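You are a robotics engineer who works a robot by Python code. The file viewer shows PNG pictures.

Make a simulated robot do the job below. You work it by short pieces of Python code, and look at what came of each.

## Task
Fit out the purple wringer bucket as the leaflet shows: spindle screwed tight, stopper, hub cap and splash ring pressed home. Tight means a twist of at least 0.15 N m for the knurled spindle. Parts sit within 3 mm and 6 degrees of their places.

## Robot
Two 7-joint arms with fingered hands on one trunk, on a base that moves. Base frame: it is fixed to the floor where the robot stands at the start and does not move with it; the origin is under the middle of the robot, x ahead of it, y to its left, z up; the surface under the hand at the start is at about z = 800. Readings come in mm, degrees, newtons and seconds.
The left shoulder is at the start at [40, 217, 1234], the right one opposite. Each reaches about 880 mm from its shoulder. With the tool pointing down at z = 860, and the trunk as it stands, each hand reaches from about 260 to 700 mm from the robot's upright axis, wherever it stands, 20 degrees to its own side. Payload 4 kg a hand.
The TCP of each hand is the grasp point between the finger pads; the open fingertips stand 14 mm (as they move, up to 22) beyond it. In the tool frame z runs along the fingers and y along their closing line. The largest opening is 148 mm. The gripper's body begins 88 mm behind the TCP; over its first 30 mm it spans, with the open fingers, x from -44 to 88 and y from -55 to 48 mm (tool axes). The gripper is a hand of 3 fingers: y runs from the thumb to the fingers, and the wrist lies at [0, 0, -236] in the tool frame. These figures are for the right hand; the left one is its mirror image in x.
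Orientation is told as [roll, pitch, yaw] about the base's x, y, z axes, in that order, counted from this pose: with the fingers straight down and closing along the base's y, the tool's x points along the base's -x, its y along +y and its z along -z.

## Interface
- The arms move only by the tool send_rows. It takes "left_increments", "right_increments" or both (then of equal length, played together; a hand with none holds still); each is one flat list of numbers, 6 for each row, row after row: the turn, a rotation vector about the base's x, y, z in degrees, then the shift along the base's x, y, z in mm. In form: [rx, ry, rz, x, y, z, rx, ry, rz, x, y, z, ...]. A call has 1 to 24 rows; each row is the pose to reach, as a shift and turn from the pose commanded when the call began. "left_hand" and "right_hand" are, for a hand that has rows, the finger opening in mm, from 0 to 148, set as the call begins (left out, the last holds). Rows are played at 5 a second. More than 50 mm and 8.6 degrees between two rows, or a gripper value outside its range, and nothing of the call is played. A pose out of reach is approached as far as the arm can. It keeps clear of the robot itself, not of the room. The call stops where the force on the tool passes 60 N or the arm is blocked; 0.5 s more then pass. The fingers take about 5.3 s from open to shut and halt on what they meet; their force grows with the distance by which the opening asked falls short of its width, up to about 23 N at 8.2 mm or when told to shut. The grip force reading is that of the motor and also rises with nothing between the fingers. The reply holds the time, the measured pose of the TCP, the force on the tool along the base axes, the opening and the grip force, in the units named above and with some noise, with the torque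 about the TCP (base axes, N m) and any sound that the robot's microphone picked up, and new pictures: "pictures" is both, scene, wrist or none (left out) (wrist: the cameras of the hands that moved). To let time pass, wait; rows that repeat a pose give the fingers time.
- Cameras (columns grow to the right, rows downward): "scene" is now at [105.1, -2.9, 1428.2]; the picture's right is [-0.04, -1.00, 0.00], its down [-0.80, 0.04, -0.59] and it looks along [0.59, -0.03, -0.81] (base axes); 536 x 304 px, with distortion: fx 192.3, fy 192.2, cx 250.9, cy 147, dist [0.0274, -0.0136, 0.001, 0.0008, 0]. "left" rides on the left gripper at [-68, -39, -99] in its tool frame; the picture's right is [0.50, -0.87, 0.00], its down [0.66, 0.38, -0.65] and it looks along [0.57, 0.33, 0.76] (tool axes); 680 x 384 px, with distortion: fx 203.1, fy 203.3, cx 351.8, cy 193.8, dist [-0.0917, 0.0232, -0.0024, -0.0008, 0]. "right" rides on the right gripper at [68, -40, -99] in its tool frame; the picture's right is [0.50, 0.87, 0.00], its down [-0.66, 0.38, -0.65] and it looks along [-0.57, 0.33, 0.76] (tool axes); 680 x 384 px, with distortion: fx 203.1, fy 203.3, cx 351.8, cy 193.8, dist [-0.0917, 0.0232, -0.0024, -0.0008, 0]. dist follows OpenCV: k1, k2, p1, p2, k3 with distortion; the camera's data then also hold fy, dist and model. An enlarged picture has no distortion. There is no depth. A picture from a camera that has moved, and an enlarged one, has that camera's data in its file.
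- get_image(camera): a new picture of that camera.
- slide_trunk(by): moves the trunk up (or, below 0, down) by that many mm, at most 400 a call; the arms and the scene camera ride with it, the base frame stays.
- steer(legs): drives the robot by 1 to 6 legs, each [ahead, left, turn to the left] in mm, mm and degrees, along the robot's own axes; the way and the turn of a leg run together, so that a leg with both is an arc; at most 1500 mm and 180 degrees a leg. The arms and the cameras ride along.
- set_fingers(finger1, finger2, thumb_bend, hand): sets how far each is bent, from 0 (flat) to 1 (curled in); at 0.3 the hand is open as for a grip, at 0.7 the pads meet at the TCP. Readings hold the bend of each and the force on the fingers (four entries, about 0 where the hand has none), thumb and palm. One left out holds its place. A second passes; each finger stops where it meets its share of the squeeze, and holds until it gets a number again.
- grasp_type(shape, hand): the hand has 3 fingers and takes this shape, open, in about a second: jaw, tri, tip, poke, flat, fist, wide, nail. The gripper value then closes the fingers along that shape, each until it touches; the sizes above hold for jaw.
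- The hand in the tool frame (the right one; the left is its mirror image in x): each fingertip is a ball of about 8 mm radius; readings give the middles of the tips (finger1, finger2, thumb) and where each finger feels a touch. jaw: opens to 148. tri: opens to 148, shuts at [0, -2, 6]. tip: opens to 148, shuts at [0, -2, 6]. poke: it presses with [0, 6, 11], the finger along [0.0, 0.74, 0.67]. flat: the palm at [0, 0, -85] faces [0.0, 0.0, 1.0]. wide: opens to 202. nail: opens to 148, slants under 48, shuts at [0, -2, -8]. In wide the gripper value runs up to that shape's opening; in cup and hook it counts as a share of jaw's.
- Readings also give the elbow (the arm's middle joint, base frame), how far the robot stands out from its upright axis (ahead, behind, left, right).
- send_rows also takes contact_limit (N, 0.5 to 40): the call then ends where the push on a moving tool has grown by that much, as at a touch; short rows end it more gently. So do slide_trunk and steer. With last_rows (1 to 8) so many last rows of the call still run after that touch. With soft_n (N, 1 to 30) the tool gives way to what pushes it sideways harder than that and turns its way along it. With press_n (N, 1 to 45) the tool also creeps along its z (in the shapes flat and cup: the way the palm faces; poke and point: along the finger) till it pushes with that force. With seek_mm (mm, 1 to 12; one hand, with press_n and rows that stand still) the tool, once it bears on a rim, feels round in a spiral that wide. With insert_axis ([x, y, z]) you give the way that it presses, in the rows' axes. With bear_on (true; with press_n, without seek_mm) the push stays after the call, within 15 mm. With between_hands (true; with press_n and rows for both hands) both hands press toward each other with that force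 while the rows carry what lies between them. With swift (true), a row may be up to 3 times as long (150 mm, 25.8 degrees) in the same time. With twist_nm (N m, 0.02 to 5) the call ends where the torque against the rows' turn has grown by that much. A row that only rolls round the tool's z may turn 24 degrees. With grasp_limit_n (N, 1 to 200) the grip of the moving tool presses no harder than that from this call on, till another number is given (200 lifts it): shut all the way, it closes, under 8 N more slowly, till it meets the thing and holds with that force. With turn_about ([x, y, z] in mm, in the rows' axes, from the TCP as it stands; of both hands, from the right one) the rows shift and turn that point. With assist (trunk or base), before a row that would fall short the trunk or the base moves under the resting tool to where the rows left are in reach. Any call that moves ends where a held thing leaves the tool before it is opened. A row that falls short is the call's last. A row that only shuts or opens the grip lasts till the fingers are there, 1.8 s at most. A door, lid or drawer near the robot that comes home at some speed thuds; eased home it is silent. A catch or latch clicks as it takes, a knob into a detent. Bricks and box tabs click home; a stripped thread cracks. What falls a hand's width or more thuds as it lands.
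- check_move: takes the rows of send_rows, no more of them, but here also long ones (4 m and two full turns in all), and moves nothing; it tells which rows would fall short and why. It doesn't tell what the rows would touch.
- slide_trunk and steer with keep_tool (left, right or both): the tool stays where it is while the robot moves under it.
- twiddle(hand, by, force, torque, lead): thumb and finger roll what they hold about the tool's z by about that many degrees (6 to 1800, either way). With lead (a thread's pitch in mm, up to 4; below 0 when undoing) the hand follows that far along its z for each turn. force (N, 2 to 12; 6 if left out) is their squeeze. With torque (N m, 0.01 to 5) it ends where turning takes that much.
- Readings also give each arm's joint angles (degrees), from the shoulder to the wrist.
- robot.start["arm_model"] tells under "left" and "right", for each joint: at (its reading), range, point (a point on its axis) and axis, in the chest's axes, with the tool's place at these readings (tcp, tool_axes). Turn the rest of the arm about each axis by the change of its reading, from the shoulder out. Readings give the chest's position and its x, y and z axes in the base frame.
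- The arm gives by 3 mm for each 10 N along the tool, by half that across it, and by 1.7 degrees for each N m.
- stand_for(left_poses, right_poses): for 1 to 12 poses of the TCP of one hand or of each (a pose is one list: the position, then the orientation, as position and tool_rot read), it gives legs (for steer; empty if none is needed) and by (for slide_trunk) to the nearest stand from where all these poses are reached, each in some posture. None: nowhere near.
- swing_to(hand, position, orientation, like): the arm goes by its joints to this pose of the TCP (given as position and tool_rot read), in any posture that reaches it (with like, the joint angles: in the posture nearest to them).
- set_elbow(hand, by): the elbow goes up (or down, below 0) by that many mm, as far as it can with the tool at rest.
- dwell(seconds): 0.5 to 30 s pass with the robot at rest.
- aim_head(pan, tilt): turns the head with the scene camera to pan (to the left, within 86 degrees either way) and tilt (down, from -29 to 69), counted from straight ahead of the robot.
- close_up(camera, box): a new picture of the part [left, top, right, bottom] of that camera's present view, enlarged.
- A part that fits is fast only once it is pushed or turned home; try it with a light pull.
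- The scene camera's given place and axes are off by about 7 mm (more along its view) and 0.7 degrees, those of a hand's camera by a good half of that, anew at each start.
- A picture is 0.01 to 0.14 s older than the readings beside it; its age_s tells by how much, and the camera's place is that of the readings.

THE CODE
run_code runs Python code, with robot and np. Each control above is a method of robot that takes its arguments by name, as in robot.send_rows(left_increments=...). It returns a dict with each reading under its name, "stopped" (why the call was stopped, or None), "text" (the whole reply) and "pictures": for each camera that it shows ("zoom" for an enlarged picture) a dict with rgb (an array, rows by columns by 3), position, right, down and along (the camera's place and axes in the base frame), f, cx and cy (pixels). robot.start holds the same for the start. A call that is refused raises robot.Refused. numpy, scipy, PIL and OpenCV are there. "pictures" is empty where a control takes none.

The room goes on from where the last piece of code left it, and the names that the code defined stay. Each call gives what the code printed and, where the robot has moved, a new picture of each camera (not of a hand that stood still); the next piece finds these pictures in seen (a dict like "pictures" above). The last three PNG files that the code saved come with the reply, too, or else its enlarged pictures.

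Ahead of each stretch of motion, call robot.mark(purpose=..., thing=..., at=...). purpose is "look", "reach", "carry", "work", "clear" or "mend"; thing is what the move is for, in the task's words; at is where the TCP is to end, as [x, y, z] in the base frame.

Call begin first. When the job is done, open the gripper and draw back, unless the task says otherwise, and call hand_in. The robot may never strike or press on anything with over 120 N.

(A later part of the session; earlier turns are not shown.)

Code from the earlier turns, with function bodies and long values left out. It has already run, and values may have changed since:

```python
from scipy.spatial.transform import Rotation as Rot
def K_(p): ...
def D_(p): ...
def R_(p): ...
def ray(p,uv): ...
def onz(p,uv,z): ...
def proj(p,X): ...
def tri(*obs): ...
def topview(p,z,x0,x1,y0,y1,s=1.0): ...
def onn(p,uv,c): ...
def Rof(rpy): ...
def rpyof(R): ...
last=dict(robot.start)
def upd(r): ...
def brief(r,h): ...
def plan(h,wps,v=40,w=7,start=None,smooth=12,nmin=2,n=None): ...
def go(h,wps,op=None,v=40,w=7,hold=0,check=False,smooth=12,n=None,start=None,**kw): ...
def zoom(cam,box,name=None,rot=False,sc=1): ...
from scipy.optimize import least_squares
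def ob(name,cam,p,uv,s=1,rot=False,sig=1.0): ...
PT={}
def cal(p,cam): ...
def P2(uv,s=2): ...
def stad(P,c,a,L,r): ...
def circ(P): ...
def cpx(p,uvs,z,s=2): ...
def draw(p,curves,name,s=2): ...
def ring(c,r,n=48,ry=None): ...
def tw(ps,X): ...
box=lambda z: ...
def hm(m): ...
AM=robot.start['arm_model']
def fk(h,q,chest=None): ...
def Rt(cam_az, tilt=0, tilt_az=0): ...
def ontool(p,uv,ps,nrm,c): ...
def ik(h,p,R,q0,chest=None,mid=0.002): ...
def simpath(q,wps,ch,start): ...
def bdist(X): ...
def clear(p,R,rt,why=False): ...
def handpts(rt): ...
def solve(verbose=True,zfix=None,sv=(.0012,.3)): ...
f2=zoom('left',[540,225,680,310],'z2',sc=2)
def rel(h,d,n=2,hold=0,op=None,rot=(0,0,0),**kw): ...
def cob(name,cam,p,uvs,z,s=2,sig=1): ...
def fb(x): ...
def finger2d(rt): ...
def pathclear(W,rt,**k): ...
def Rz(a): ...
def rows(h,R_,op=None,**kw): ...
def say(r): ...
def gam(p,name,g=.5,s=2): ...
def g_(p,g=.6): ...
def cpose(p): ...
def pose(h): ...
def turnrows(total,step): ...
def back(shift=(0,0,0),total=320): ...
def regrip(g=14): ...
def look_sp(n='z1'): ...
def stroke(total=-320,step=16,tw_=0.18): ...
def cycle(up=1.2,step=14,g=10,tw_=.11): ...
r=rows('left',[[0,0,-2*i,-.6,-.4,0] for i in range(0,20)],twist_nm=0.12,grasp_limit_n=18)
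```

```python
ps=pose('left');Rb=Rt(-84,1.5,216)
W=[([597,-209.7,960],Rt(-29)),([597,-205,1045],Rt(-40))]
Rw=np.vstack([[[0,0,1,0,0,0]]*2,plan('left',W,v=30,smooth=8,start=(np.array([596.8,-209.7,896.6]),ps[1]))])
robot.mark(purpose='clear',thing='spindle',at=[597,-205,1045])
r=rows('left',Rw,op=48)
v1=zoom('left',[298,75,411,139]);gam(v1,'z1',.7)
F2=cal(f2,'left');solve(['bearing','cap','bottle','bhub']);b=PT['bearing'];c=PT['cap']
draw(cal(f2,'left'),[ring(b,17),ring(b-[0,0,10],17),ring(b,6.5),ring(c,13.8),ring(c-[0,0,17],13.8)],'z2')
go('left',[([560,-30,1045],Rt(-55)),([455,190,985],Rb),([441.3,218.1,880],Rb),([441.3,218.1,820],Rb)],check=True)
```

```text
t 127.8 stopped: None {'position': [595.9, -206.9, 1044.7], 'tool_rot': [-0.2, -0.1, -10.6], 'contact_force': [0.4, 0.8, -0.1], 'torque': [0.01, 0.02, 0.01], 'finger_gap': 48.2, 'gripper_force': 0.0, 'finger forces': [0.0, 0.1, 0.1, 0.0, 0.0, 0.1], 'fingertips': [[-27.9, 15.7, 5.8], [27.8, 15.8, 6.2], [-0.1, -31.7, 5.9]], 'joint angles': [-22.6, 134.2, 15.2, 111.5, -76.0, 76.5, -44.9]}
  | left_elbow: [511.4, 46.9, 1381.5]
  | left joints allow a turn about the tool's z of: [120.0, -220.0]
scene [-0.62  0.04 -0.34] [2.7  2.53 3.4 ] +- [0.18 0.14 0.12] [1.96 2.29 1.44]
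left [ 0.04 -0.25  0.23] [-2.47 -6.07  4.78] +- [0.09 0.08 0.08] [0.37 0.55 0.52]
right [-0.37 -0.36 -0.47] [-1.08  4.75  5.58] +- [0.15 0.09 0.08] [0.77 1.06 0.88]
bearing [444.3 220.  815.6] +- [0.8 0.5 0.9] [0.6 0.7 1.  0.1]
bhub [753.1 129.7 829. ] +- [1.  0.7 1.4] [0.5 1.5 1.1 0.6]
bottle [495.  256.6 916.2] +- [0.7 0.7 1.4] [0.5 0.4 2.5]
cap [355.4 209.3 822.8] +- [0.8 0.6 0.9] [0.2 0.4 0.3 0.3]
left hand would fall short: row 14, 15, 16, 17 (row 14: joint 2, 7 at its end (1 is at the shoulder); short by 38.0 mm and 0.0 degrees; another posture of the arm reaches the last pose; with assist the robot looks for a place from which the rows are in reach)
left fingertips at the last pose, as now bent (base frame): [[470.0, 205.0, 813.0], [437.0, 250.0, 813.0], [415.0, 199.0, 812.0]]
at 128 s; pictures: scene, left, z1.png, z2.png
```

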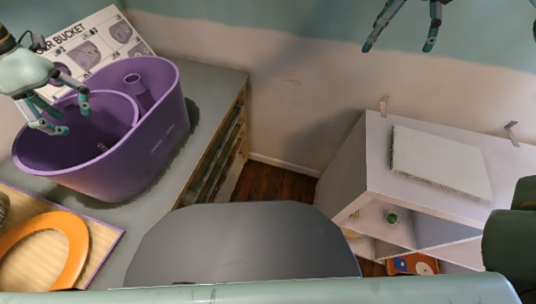

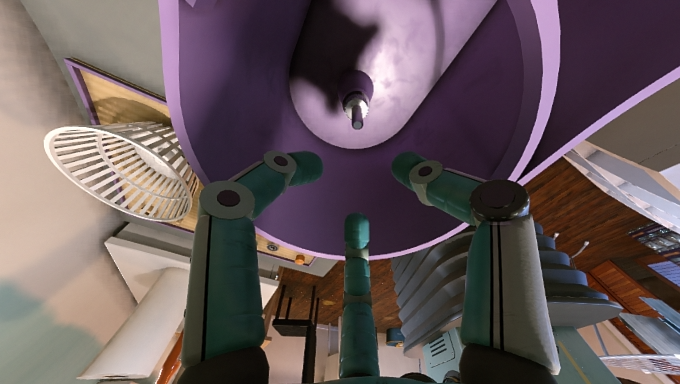

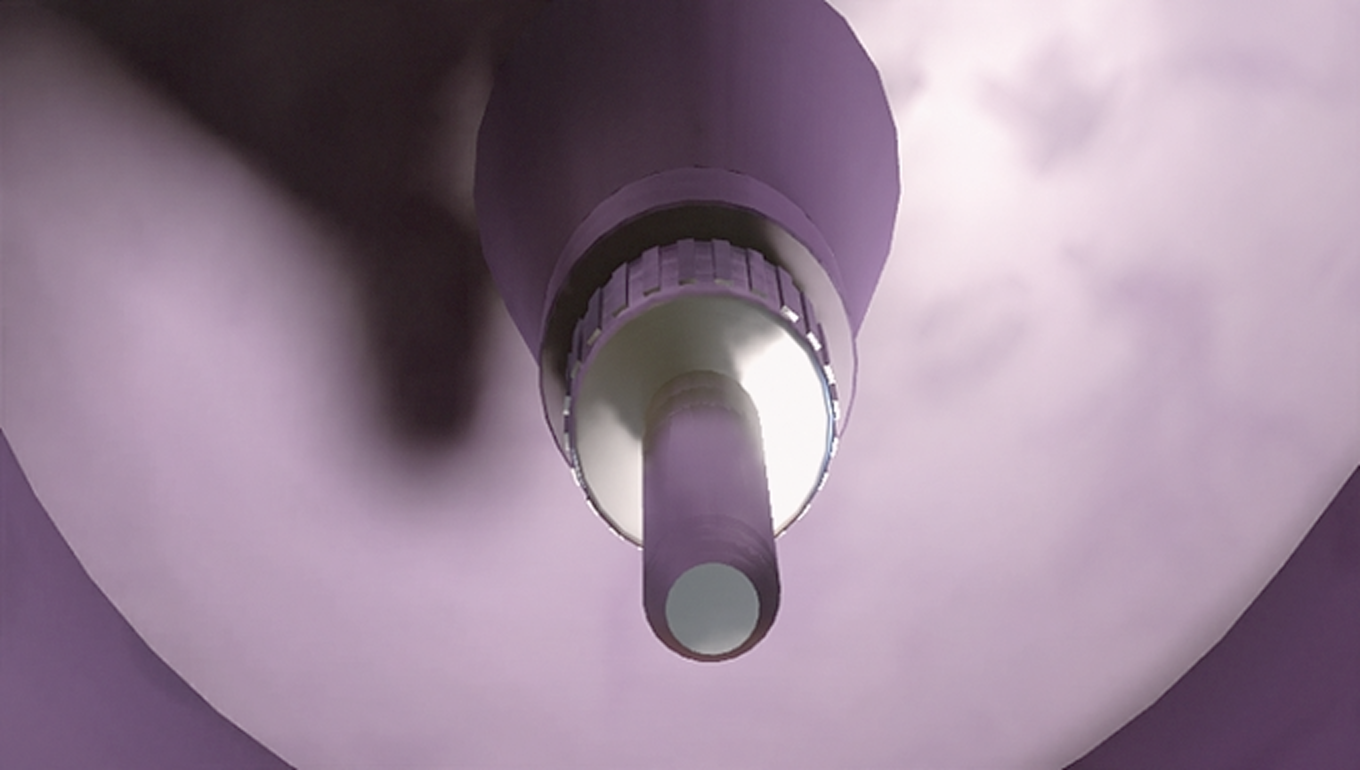

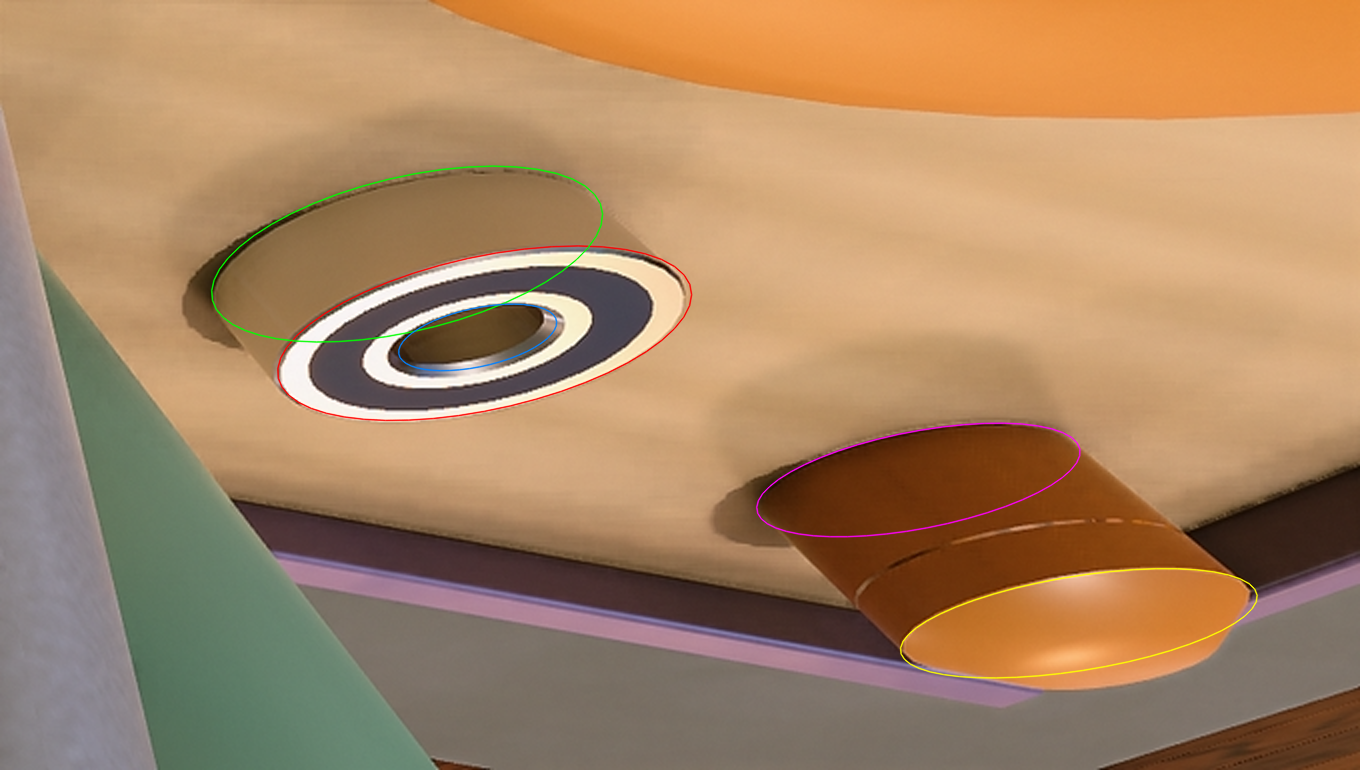

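```python
V1=cal(v1,'left')
for z in (938,940,942):print(z,onz(V1,P2((713,609)),z))
print(cpx(V1,[(573,430),(612,330),(702,295),(792,330),(832,425),(795,515),(615,522)],896),cpx(V1,[(540,380),(590,250),(700,203),(810,255),(857,370)],880))
for ca in (-84,156):
    Rb=Rt(ca,1.5,216)
    for mid in ([560,-30,1045],[600,60,1045]):
        W=[(mid,Rt(-40+(ca+40)*.45)),([455,190,985],Rt(-40+(ca+40)*.95)),([441.3,218.1,880],Rb),([441.3,218.1,820],Rb)]
        print(ca,mid);go('left',W,v=60,w=14,check=True)
print(robot.stand_for(left_poses=[[441.3,218.1,820,0,0,-54],[355,209,822,0,0,0],[753,130,830,0,0,0],[597,-210,905,0,0,0],[597,-210,1070,0,0,0]])['text'])
```

```text
938 [ 594.2  -207.04  938.  ]
940 [ 594.85 -207.52  940.  ]
942 [ 595.51 -208.    942.  ]
(array([ 595.52, -208.  ,   13.05]), array([ 0.1,  0.2, -0.2, -0.1,  0.1, -0. , -0.1])) (array([ 595.8 , -208.02,   16.9 ]), array([-0.1,  0. ,  0.1, -0.2,  0.1]))
-84 [560, -30, 1045]
left hand would fall short: row 10, 11, 12 (row 10: joint 2, 7 at its end (1 is at the shoulder); short by 55.0 mm and 2.0 degrees; another posture of the arm reaches the last pose; with assist the robot looks for a place from which the rows are in reach)
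left fingertips at the last pose, as now bent (base frame): [[470.0, 205.0, 813.0], [437.0, 250.0, 813.0], [415.0, 199.0, 812.0]]
-84 [600, 60, 1045]
left hand would fall short: row 11, 12, 13 (row 11: joint 2, 7 at its end (1 is at the shoulder); short by 57.0 mm and 2.0 degrees; another posture of the arm reaches the last pose; with assist the robot looks for a place from which the rows are in reach)
left fingertips at the last pose, as now bent (base frame): [[470.0, 205.0, 813.0], [437.0, 250.0, 813.0], [415.0, 199.0, 812.0]]
156 [560, -30, 1045]
left hand would fall short: row 14, 15, 16, 17, 18 (row 14: joint 2, 7 at its end (1 is at the shoulder); short by 8.0 mm and 67.0 degrees; another posture of the arm reaches the last pose; with assist the robot looks for a place from which the rows are in reach)
left fingertips at the last pose, as now bent (base frame): [[415.0, 199.0, 812.0], [470.0, 205.0, 813.0], [437.0, 250.0, 813.0]]
156 [600, 60, 1045]
left hand would fall short: row 14, 15, 16, 17, 18 (row 14: joint 2, 7 at its end (1 is at the shoulder); short by 7.0 mm and 68.0 degrees; another posture of the arm reaches the last pose; with assist the robot looks for a place from which the rows are in reach)
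left fingertips at the last pose, as now bent (base frame): [[415.0, 199.0, 812.0], [470.0, 205.0, 813.0], [437.0, 250.0, 813.0]]
legs: []
by: 0.0
at 128 s; pictures: scene
```

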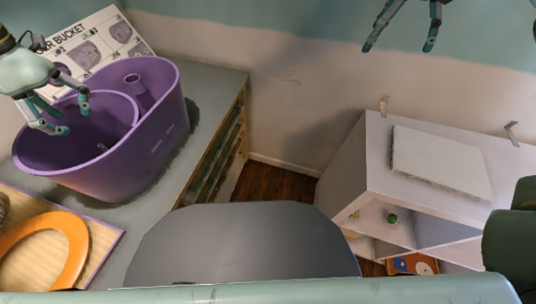

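```python
Rb=Rt(-84,1.5,216);q0=np.array(last['left_joint angles'])
def ikz(p,R,q0,ez,chest=None):
    lo,hi=np.array(AM['left']['range']).T
    def f(q):
        P,Q,J=fk('left',q,chest);return np.r_[P-p,np.degrees(Rot.from_matrix(Q@R.T).as_rotvec())*4,(J[3,2]-ez)*.2,(q-q0)*.002]
    s=least_squares(f,np.clip(q0,lo+.1,hi-.1),bounds=(lo,hi));return s.x,np.linalg.norm(s.fun[:6])
for zt_,ez in ((945,1200),(945,1230)):
    q1,e=ikz(np.array([438,214,zt_]),Rb,np.array([80,120,-100,120,-120,80,-130.]),ez);print(q1.round(),round(e,1))
    for s in np.linspace(0,1,11):
        P,Q,J=fk('left',q0+(q1-q0)*s);print('  ',P.round(),rpyof(Q).round(),J[3].round(),round(clear(P,Q,32)))
    print(ikz(np.array([441,218,820]),Rb,q1,ez-40))
```

```text
[  87.  147.  -84.  134. -124.  114. -146.] 16.3
   [ 591. -202. 1046.] [ -0.  -0. -11.] [ 510.   47. 1383.] 69
   [ 612. -144. 1075.] [  6.  -5. -16.] [ 479.   78. 1404.] 53
   [ 623.  -82. 1101.] [ 11.  -7. -21.] [ 445.  114. 1417.] 68
   [ 623.  -17. 1121.] [ 16.  -7. -24.] [ 409.  151. 1421.] 91
   [ 613.   47. 1131.] [ 19.  -6. -27.] [ 373.  189. 1414.] 134
   [ 593.  106. 1128.] [ 21.  -4. -29.] [ 337.  227. 1397.] 176
   [ 566.  156. 1111.] [ 20.  -1. -32.] [ 302.  261. 1369.] 211
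   [ 536.  194. 1082.] [ 17.   2. -35.] [ 272.  291. 1331.] 217
   [ 504.  216. 1042.] [ 13.   4. -40.] [ 245.  314. 1285.] 219
   [474. 221. 995.] [  7.   4. -46.] [ 225.  330. 1232.] 218
   [448. 208. 945.] [  0.   3. -54.] [ 211.  338. 1174.] 213
(array([  86.36,  147.  , -112.88,  131.22, -129.53,   81.71, -131.89]), np.float64(8.797601010979916e-05))
[  80.  147.  -85.  134. -119.  105. -141.] 18.2
   [ 591. -202. 1046.] [ -0.  -0. -11.] [ 510.   47. 1383.] 69
   [ 612. -146. 1070.] [  5.  -4. -16.] [ 481.   76. 1403.] 50
   [ 623.  -86. 1093.] [ 11.  -7. -20.] [ 449.  110. 1416.] 62
   [ 625.  -23. 1110.] [ 15.  -7. -24.] [ 415.  145. 1421.] 80
   [ 616.   39. 1119.] [ 18.  -6. -27.] [ 380.  181. 1417.] 120
   [ 598.   96. 1116.] [ 20.  -4. -29.] [ 346.  216. 1403.] 161
   [ 572.  146. 1101.] [ 19.  -1. -32.] [ 312.  250. 1379.] 198
   [ 542.  184. 1074.] [ 16.   2. -35.] [ 281.  280. 1347.] 205
   [ 510.  209. 1036.] [ 12.   4. -40.] [ 254.  305. 1306.] 209
   [478. 217. 992.] [  6.   4. -46.] [ 231.  324. 1258.] 212
   [449. 208. 944.] [  0.   3. -54.] [ 214.  335. 1205.] 212
(array([  80.05,  144.74, -113.84,  131.22, -126.09,   73.17, -126.71]), np.float64(9.279991543908542e-05))
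at 128 s; pictures: none, as the robot has not moved
```

```python
robot.mark(purpose='reach',thing='bearing',at=[441.3,218,820])
r=upd(robot.steer(legs=[[0,0,27]]));brief(r,'left');say(r);print(r['robot x, y, heading'])
W=[([470,180,990],Rt(-70)),([438,214,930],Rb),([441.3,218.1,870],Rb),([441.3,218.1,820],Rb)]
go('left',W,check=True)
q0=np.array(last['left_joint angles'])
for zt_,ez in ((940,1180),):
    q1,e=ikz(np.array([436,213,zt_]),Rb,np.array([80,100,-100,120,-120,80,-130.]),ez);print(q1.round(),round(e,1))
    for s in np.linspace(0,1,11):
        P,Q,J=fk('left',q0+(q1-q0)*s);print('  ',P.round(),rpyof(Q).round(),J[3].round(),round(clear(P,Q,32)))
    print(ikz(np.array([441,218,820]),Rb,q1,ez-40))
```

```text
t 129.8 stopped: None {'position': [566.3, 49.8, 1043.9], 'tool_rot': [-0.2, 0.0, 16.4], 'contact_force': [0.0, -0.1, -0.2], 'torque': [0.0, 0.0, -0.01], 'finger_gap': 48.2, 'gripper_force': 0.0, 'finger forces': [0.0, 0.1, 0.0, 0.0, 0.0, 0.0], 'fingertips': [[-27.9, 15.7, 5.8], [27.8, 15.8, 6.2], [-0.1, -31.7, 5.9]], 'joint angles': [-22.6, 134.3, 15.2, 111.4, -76.0, 76.5, -45.0]}
  | left_elbow: [378.8, 237.3, 1382.9]
[45.2, -141.9, -21.7]
every row is in reach
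left fingertips at the last pose, as now bent (base frame): [[470.0, 205.0, 813.0], [437.0, 251.0, 814.0], [415.0, 200.0, 812.0]]
[  76.  106.  -75.  134. -122.  107. -128.] 0.0
   [ 562.   52. 1049.] [-0. -0. 16.] [ 376.  236. 1385.] 95
   [ 552.  108. 1060.] [ 2. -3. 13.] [ 340.  267. 1387.] 150
   [ 536.  156. 1063.] [ 3. -4.  9.] [ 307.  296. 1380.] 196
   [ 515.  194. 1059.] [ 4. -4.  4.] [ 277.  323. 1366.] 231
   [ 494.  222. 1047.] [ 5. -3. -1.] [ 252.  346. 1345.] 260
   [ 475.  240. 1030.] [ 4. -2. -7.] [ 232.  366. 1319.] 276
   [ 459.  248. 1009.] [  3.  -1. -15.] [ 220.  382. 1290.] 272
   [447. 247. 989.] [  2.   0. -23.] [ 213.  393. 1260.] 263
   [439. 240. 969.] [  1.   0. -33.] [ 214.  401. 1230.] 251
   [436. 228. 953.] [  1.   0. -43.] [ 220.  405. 1203.] 238
   [436. 213. 940.] [  1.  -0. -54.] [ 231.  405. 1180.] 226
(array([  92.86,  102.84, -114.58,  129.96, -132.11,   87.83, -118.17]), np.float64(6.182134415832291e-05))
at 130 s; pictures: scene, right, left
```

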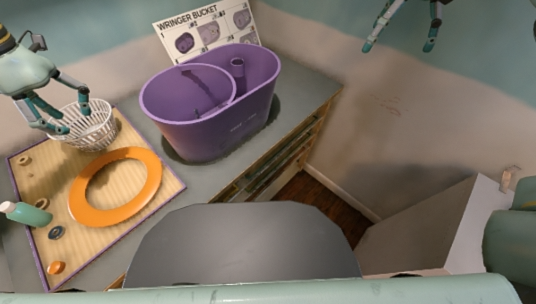

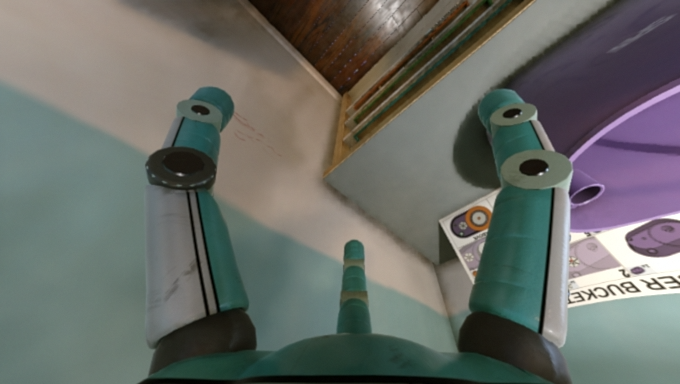

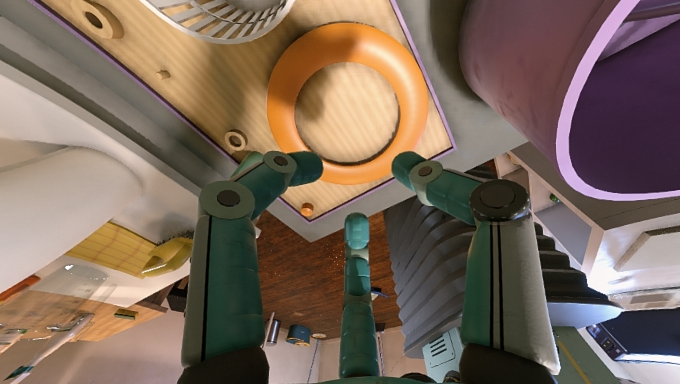

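```python
w1=zoom('left',[255,12,440,192],'z1',sc=2);w2=zoom('scene',[55,135,175,238],'z2',sc=2)
q1,e=ikz(np.array([436,213,955]),Rb,np.array([80,100,-100,120,-120,80,-130.]),1185);print(q1,e)
r=upd(robot.swing_to(hand='left',position=[436,213,955],orientation=[float(x) for x in rpyof(Rb)],like=[float(x) for x in q1]));brief(r,'left');say(r)
w3=zoom('left',[270,75,440,175],'z3',sc=2);print(pose('left')[0])
```

```text
[  74.49  106.24  -70.26  134.21 -120.55  109.99 -129.06] 8.491141458349935e-05
t 133.6 stopped: None {'position': [436.1, 212.2, 955.4], 'tool_rot': [1.3, 0.1, -53.7], 'contact_force': [0.0, 0.0, -0.1], 'torque': [0.01, -0.01, -0.01], 'finger_gap': 48.2, 'gripper_force': 0.1, 'finger forces': [0.0, 0.0, 0.1, 0.0, 0.0, 0.1], 'fingertips': [[-27.9, 15.7, 5.8], [27.8, 15.8, 6.2], [-0.1, -31.7, 5.9]], 'joint angles': [69.0, 107.5, -65.7, 134.5, -118.2, 107.4, -128.0]}
  | left_elbow: [227.2, 404.0, 1195.1]
[435.51 213.33 955.65]
at 134 s; pictures: scene, left, z1.png, z2.png, z3.png
```

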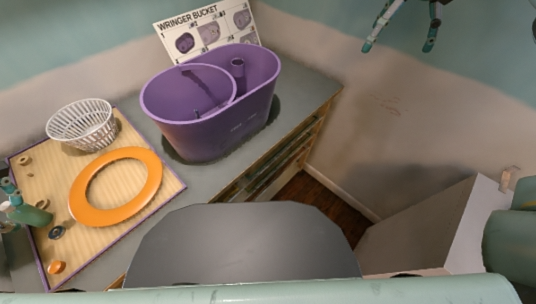

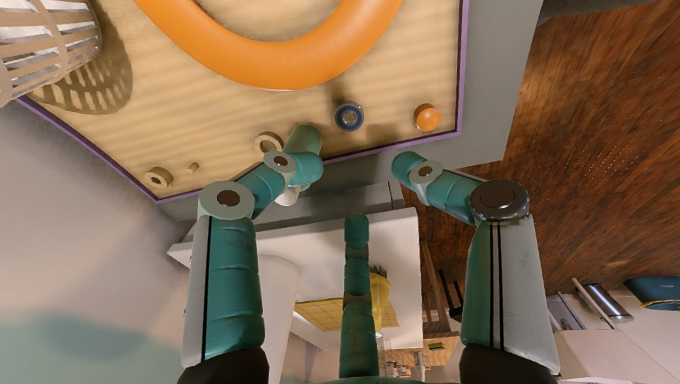

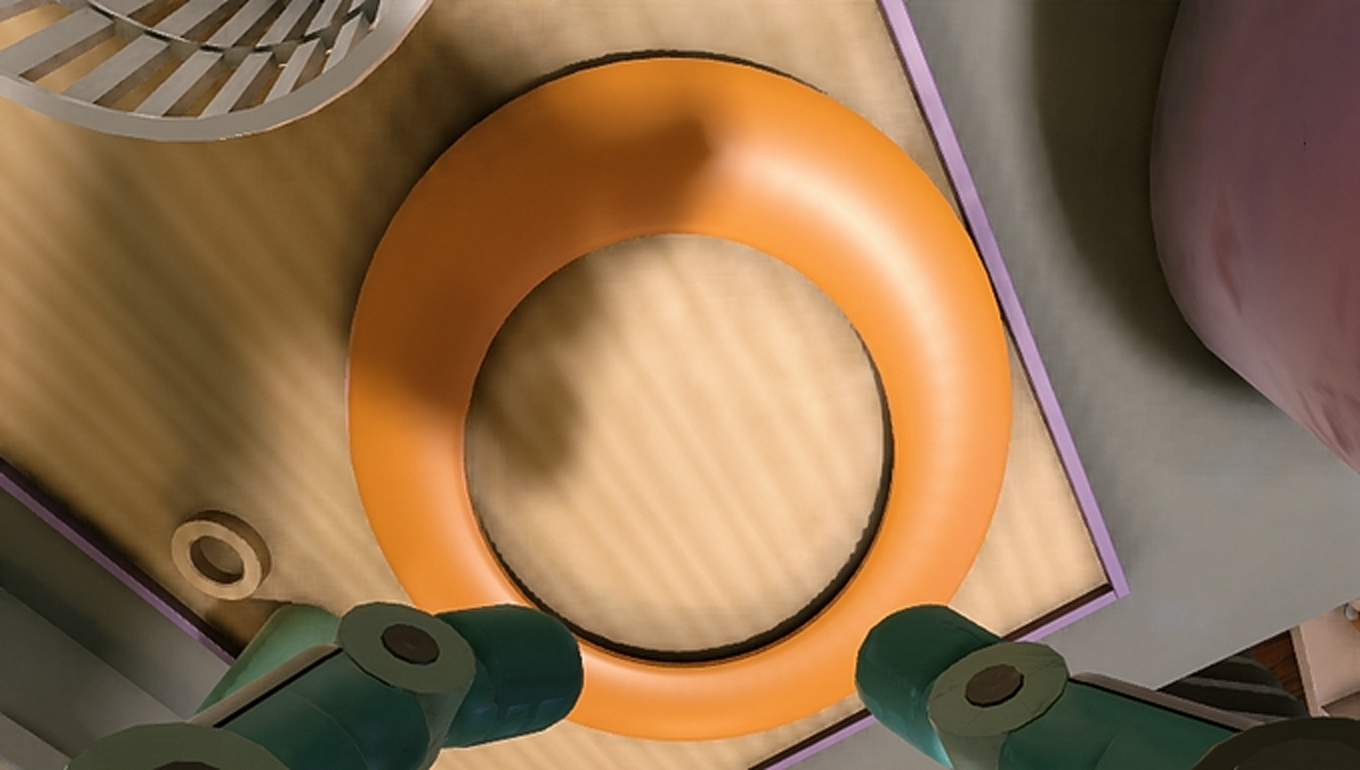

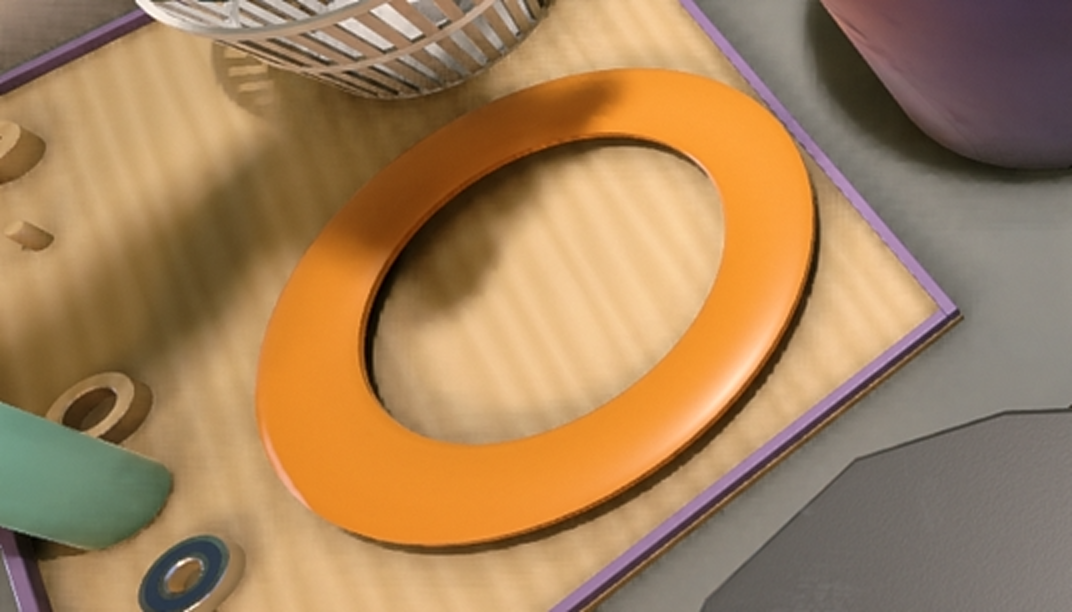

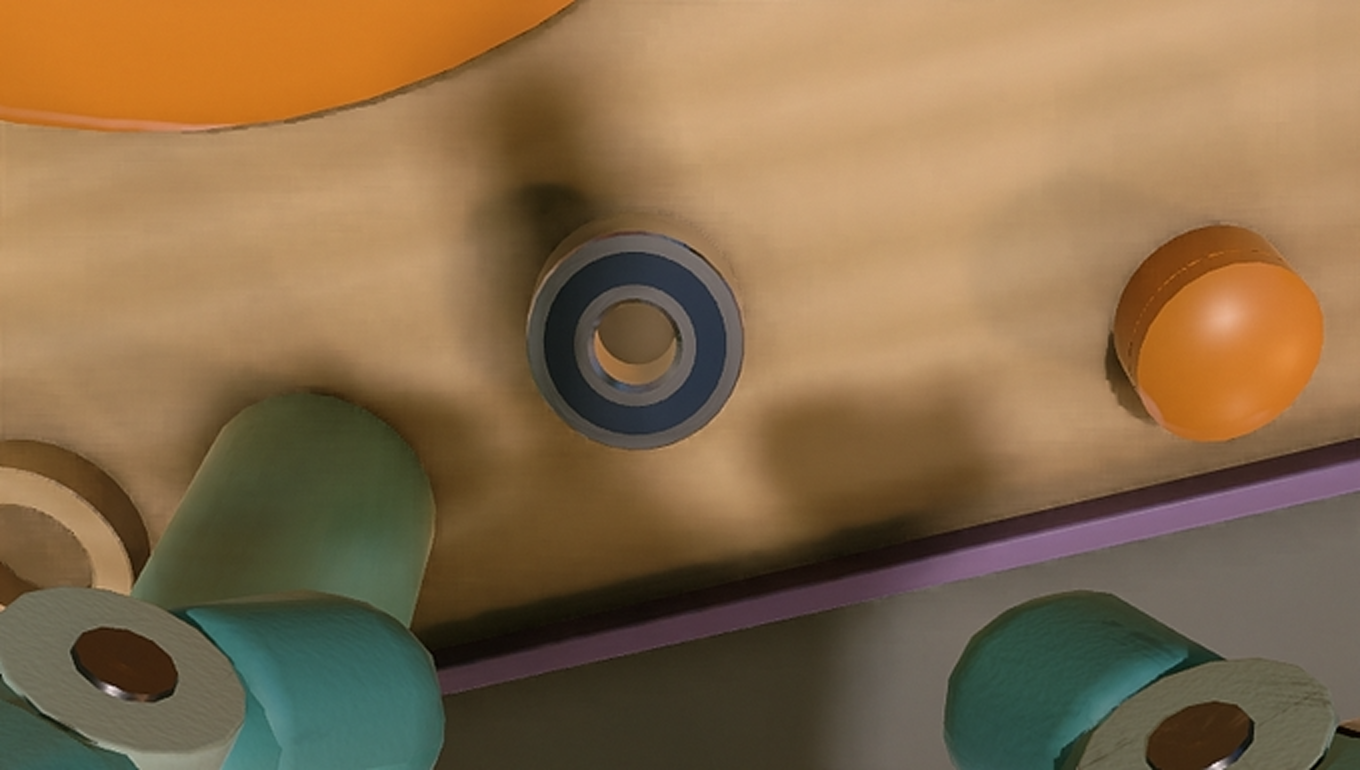

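```python
W3=cal(w3,'left');b=onz(W3,P2((636,346)),815.8);print(b)
cob('cap2','left',w3,[(1138,365),(1170,295),(1250,263),(1305,283),(1323,330)],823);ob('bearing','left',w3,(636,346),2)
gb=np.array([b[0]-3.0,b[1]-2.2,828])
W=[([438,215,880],Rb),(gb,Rb)]
go('left',W,v=25,check=True)
r=go('left',W,v=25,hold=1);say(r);print(pose('left')[0])
x1=zoom('left',[270,120,445,235],'z1',sc=2);x2=zoom('scene',[0,165,110,265],'z2',sc=2)
```

```text
[443.08 221.13 815.8 ]
cap2 [354.88 209.88  13.38] [-0.2  0.3 -0.2 -0.   0.1]
every row is in reach
left fingertips at the last pose, as now bent (base frame): [[470.0, 205.0, 822.0], [437.0, 251.0, 822.0], [415.0, 200.0, 820.0]]
t 135.7 stopped: None {'position': [440.9, 219.4, 828.4], 'tool_rot': [1.8, 0.0, -54.2], 'contact_force': [0.2, -0.5, -0.1], 'torque': [0.01, 0.01, -0.01], 'finger_gap': 48.2, 'gripper_force': 0.1, 'finger forces': [0.0, 0.0, 0.0, 0.0, 0.0, 0.0], 'fingertips': [[-27.9, 15.7, 5.8], [27.8, 15.8, 6.2], [-0.1, -31.7, 5.9]], 'joint angles': [63.7, 103.1, -89.3, 131.5, -127.4, 79.6, -113.4]}
  | left_elbow: [254.6, 399.2, 1176.7]
  | left joints allow a turn about the tool's z of: [60.0, -320.0]
[442.03 220.21 828.35]
at 136 s; pictures: scene, left, z1.png, z2.png
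```

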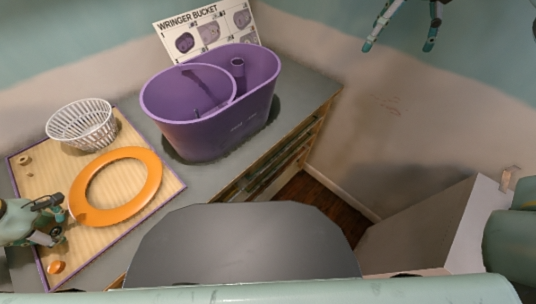

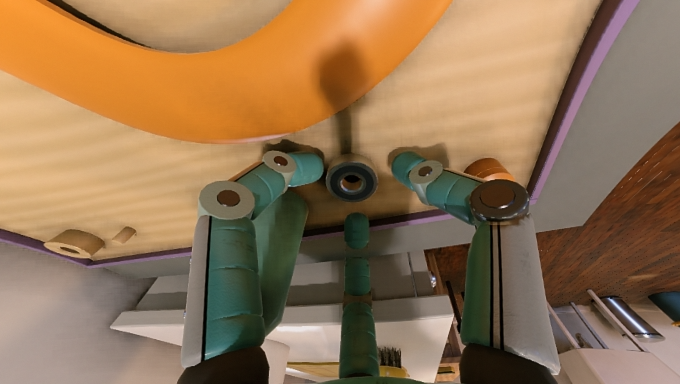

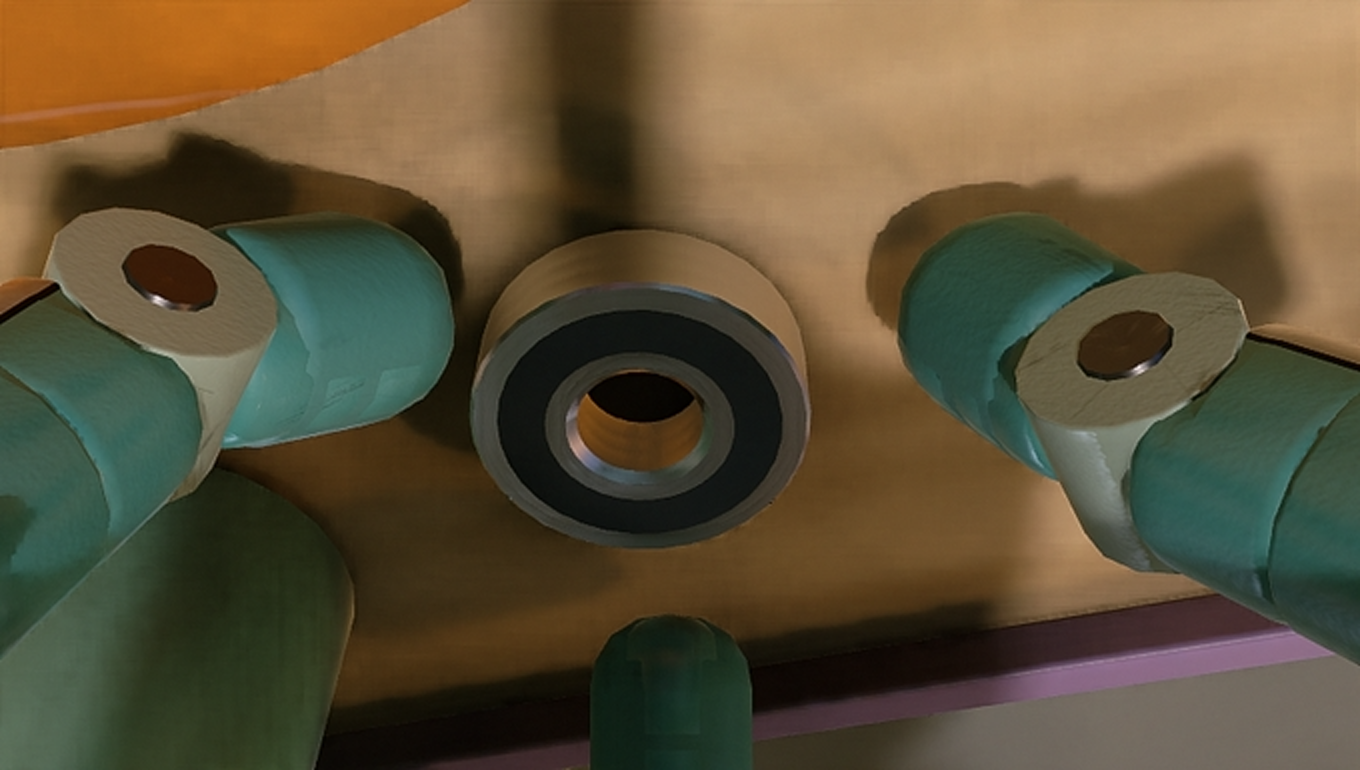

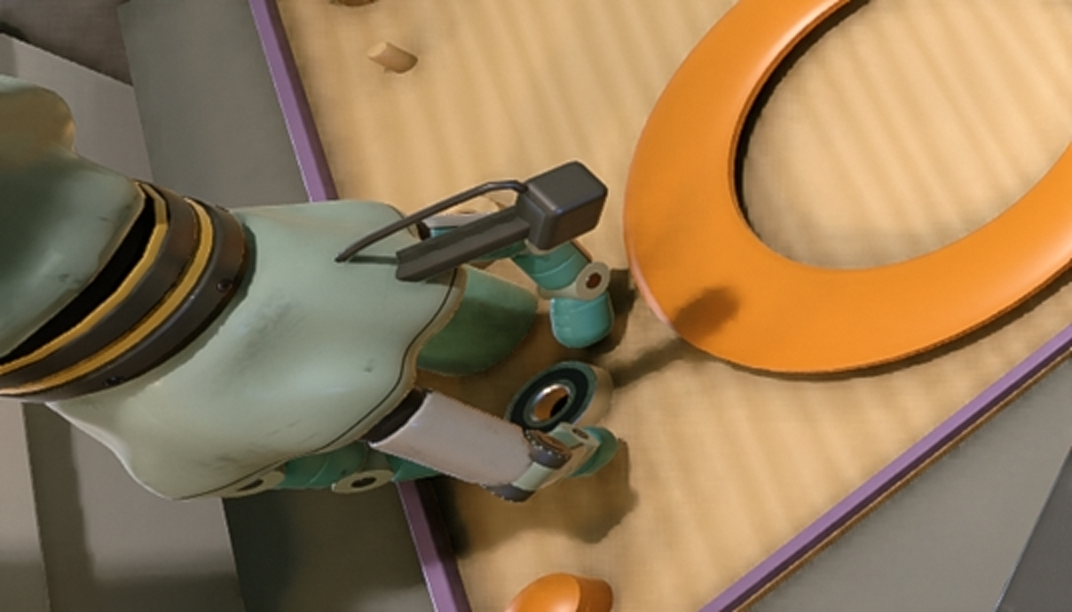

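```python
X1=cal(x1,'left');ps=pose('left');b=onz(X1,P2((639,426)),815.8);print(b,b-ps[0])
rv=np.degrees(Rot.from_matrix(Rt(-84,.6,216)@ps[1].T).as_rotvec());print(rv)
r=rows('left',[[*(rv*min(1,z/5)),0,0,-z] for z in (2.5,5,7,8.5,10,11.5,13)],contact_limit=2);print(pose('left')[0])
x3=zoom('left',[270,120,445,235],'z1',sc=2)
```

```text
[445.32 222.01 815.8 ] [  3.29   1.8  -12.55]
[-0.61  1.03  0.28]
t 137.3 stopped: stopped in row 5 (left hand): the force on the tool changed by as much as was asked; the commanded pose now lies on the row's line, as far along as the tool got {'position': [440.8, 220.2, 821.2], 'tool_rot': [0.6, 0.1, -53.8], 'contact_force': [-0.5, 0.4, 0.4], 'torque': [0.01, 0.02, -0.03], 'finger_gap': 48.6, 'gripper_force': 0.1, 'finger forces': [0.0, 0.0, 0.1, 0.0, 0.0, 0.1], 'fingertips': [[-27.9, 15.7, 5.8], [27.8, 15.8, 6.2], [-0.1, -31.7, 5.9]], 'joint angles': [63.2, 102.4, -89.8, 130.0, -126.0, 78.6, -113.7]}
  | left_elbow: [259.2, 400.0, 1174.1]
  | left joints allow a turn about the tool's z of: [60.0, -290.0]
  | stopped in row 5 (left hand): the force on the tool changed by as much as was asked; the commanded pose now lies on the row's line, as far along as the tool got
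[441.6  219.09 821.51]
at 137 s; pictures: scene, left, z1.png
```

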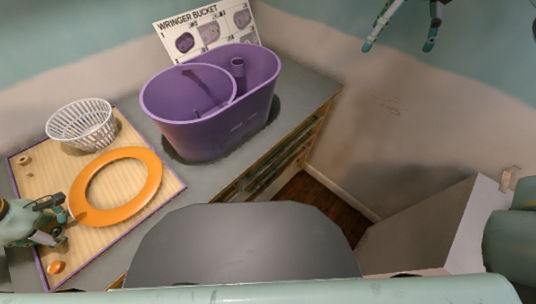

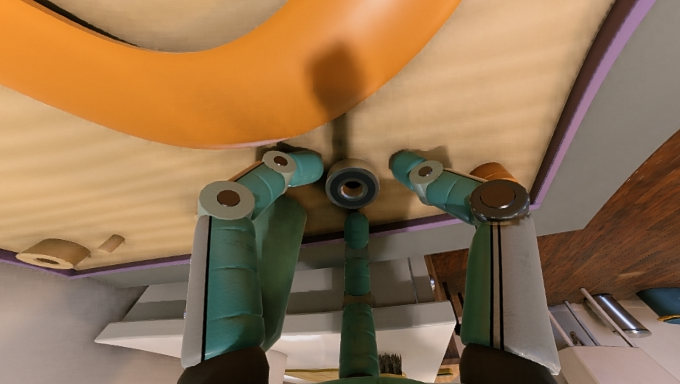

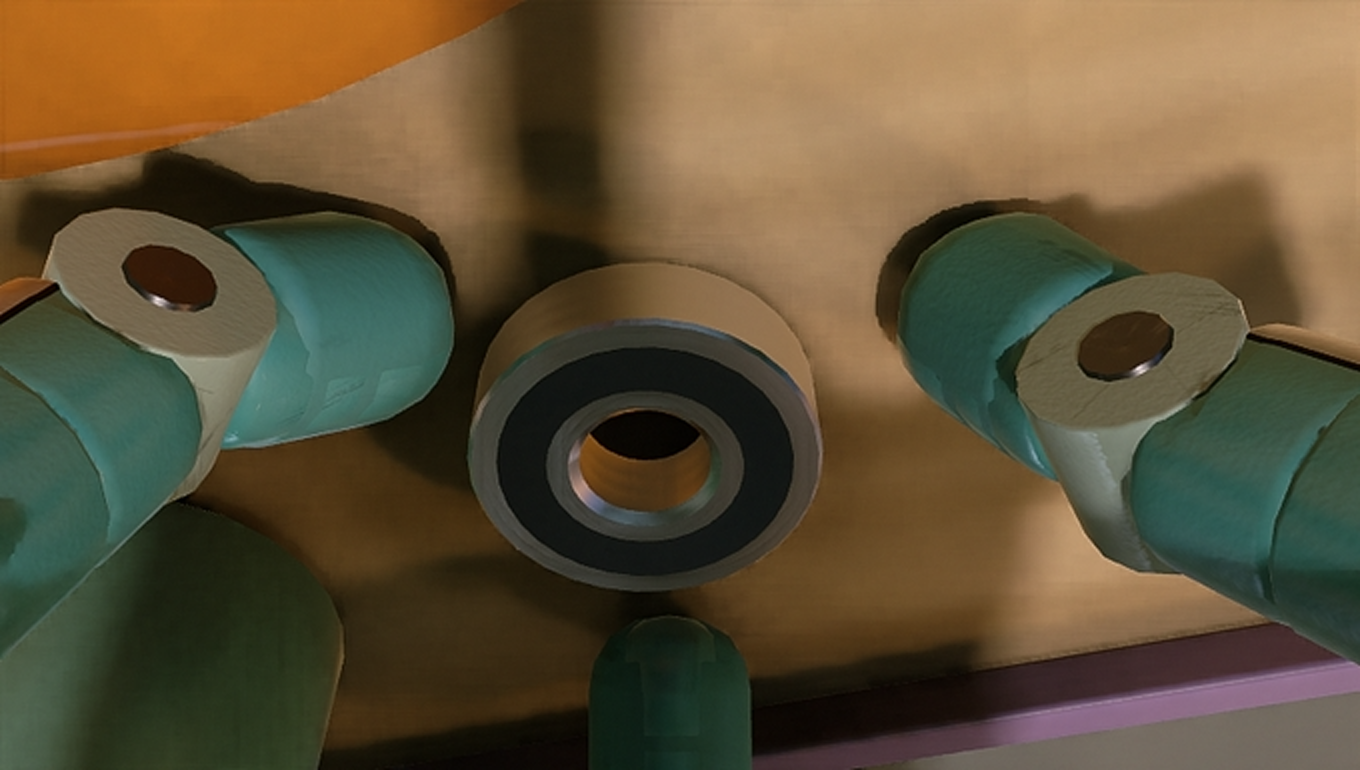

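```python
r=rows('left',[[0,0,0,.6,.4,0]]*6,op=0,grasp_limit_n=7,press_n=2);print(pose('left')[0])
x4=zoom('left',[270,120,445,235],'z1',sc=2)
```

```text
t 140.5 stopped: None {'position': [440.8, 220.0, 820.7], 'tool_rot': [0.6, 0.0, -53.8], 'contact_force': [-0.8, -0.4, 1.4], 'torque': [0.0, 0.0, 0.0], 'finger_gap': 30.5, 'gripper_force': 7.4, 'finger forces': [7.0, 7.0, 0.1, 0.0, 4.6, 0.0], 'fingertips': [[-19.8, 11.8, 6.2], [20.3, 10.8, 5.9], [-0.2, -21.1, 5.4]], 'joint angles': [63.1, 102.3, -89.8, 129.9, -126.1, 78.4, -113.6]}
  | left_mean force: [-0.1, 0.57, 2.45]
  | left_touch: [[-15.2, 9.5, 5.8], [15.6, 9.0, 5.9], [-1.5, -16.3, 5.5]]
  | left_elbow: [257.6, 399.0, 1177.4]
  | left joints allow a turn about the tool's z of: [60.0, -290.0]
[441.66 218.93 821.03]
at 140 s; pictures: scene, left, z1.png
```

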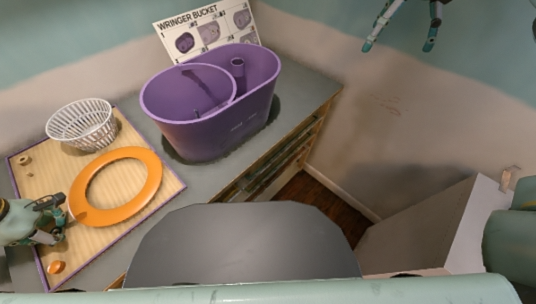

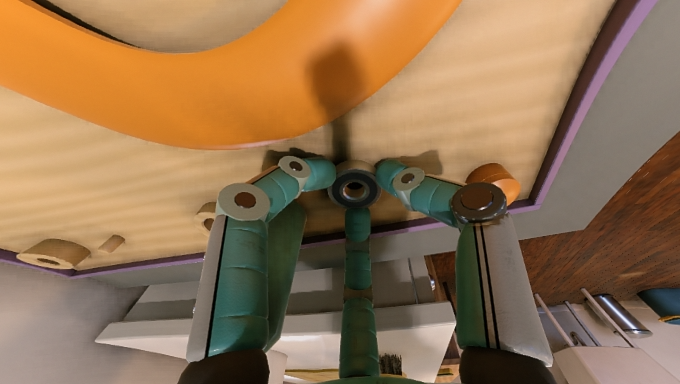

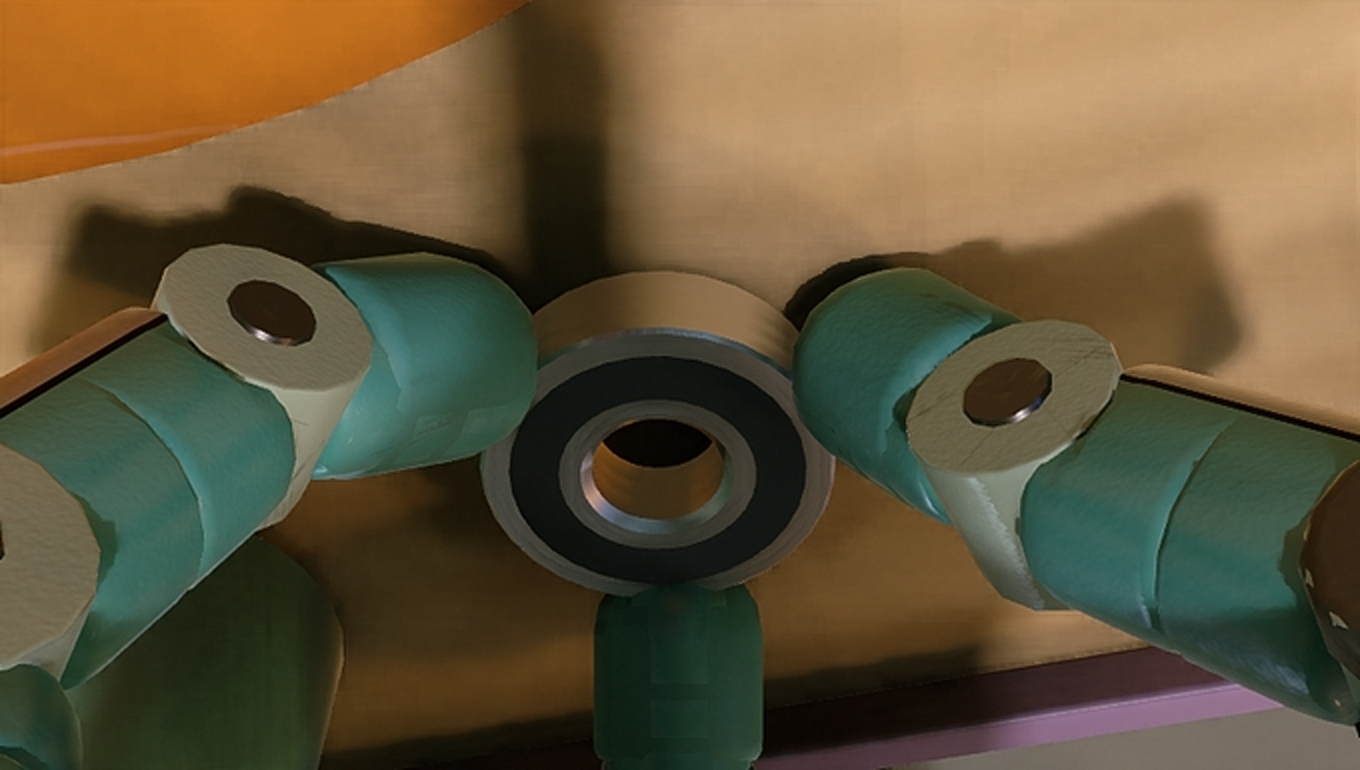

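```python
robot.mark(purpose='carry',thing='bearing',at=[595,-209,911])
r=upd(robot.slide_trunk(by=80));brief(r,'left');say(r)
x5=zoom('left',[270,120,445,235],'z1',sc=2);ps=pose('left');print(ps[0])
Rb2=Rz(30)@Rt(-84,.6,216)
W=[([438,205,950],None),([480,90,1040],Rz(10)@Rt(-84,.6,216)),([560,-110,1052],Rz(25)@Rt(-84,.6,216)),([594,-200,1030],Rb2),([595,-209.5,975],Rb2)]
go('left',W,check=True,smooth=20);pathclear(W,23,smooth=20)
```

```text
t 142.2 stopped: None {'position': [440.7, 220.2, 901.3], 'tool_rot': [0.6, 0.1, -53.8], 'contact_force': [0.3, -0.1, 0.7], 'torque': [-0.01, 0.01, -0.04], 'finger_gap': 30.5, 'gripper_force': 7.5, 'finger forces': [7.2, 7.2, 0.0, 0.0, 3.7, 0.0], 'fingertips': [[-19.8, 11.8, 6.2], [20.3, 10.8, 5.9], [-0.2, -21.1, 5.4]], 'joint angles': [63.5, 102.3, -90.5, 129.8, -126.2, 78.2, -113.6]}
  | left_touch: [[-15.6, 10.8, 6.0], [15.0, 9.9, 6.0], [-1.3, -15.0, 4.9]]
  | left_elbow: [256.0, 397.4, 1258.0]
[442.23 219.08 901.2 ]
every row is in reach
left fingertips at the last pose, as now bent (base frame): [[617.0, -206.0, 968.0], [580.0, -191.0, 968.0], [585.0, -228.0, 969.0]]
least room 19.8 at [ 563.91 -120.54 1048.44] [('wall', 'finger', 19.8), ('arc', 'finger', 19.8), ('holder', 'cam', 262.3)]
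at 142 s; pictures: scene, right, left, z1.png
```

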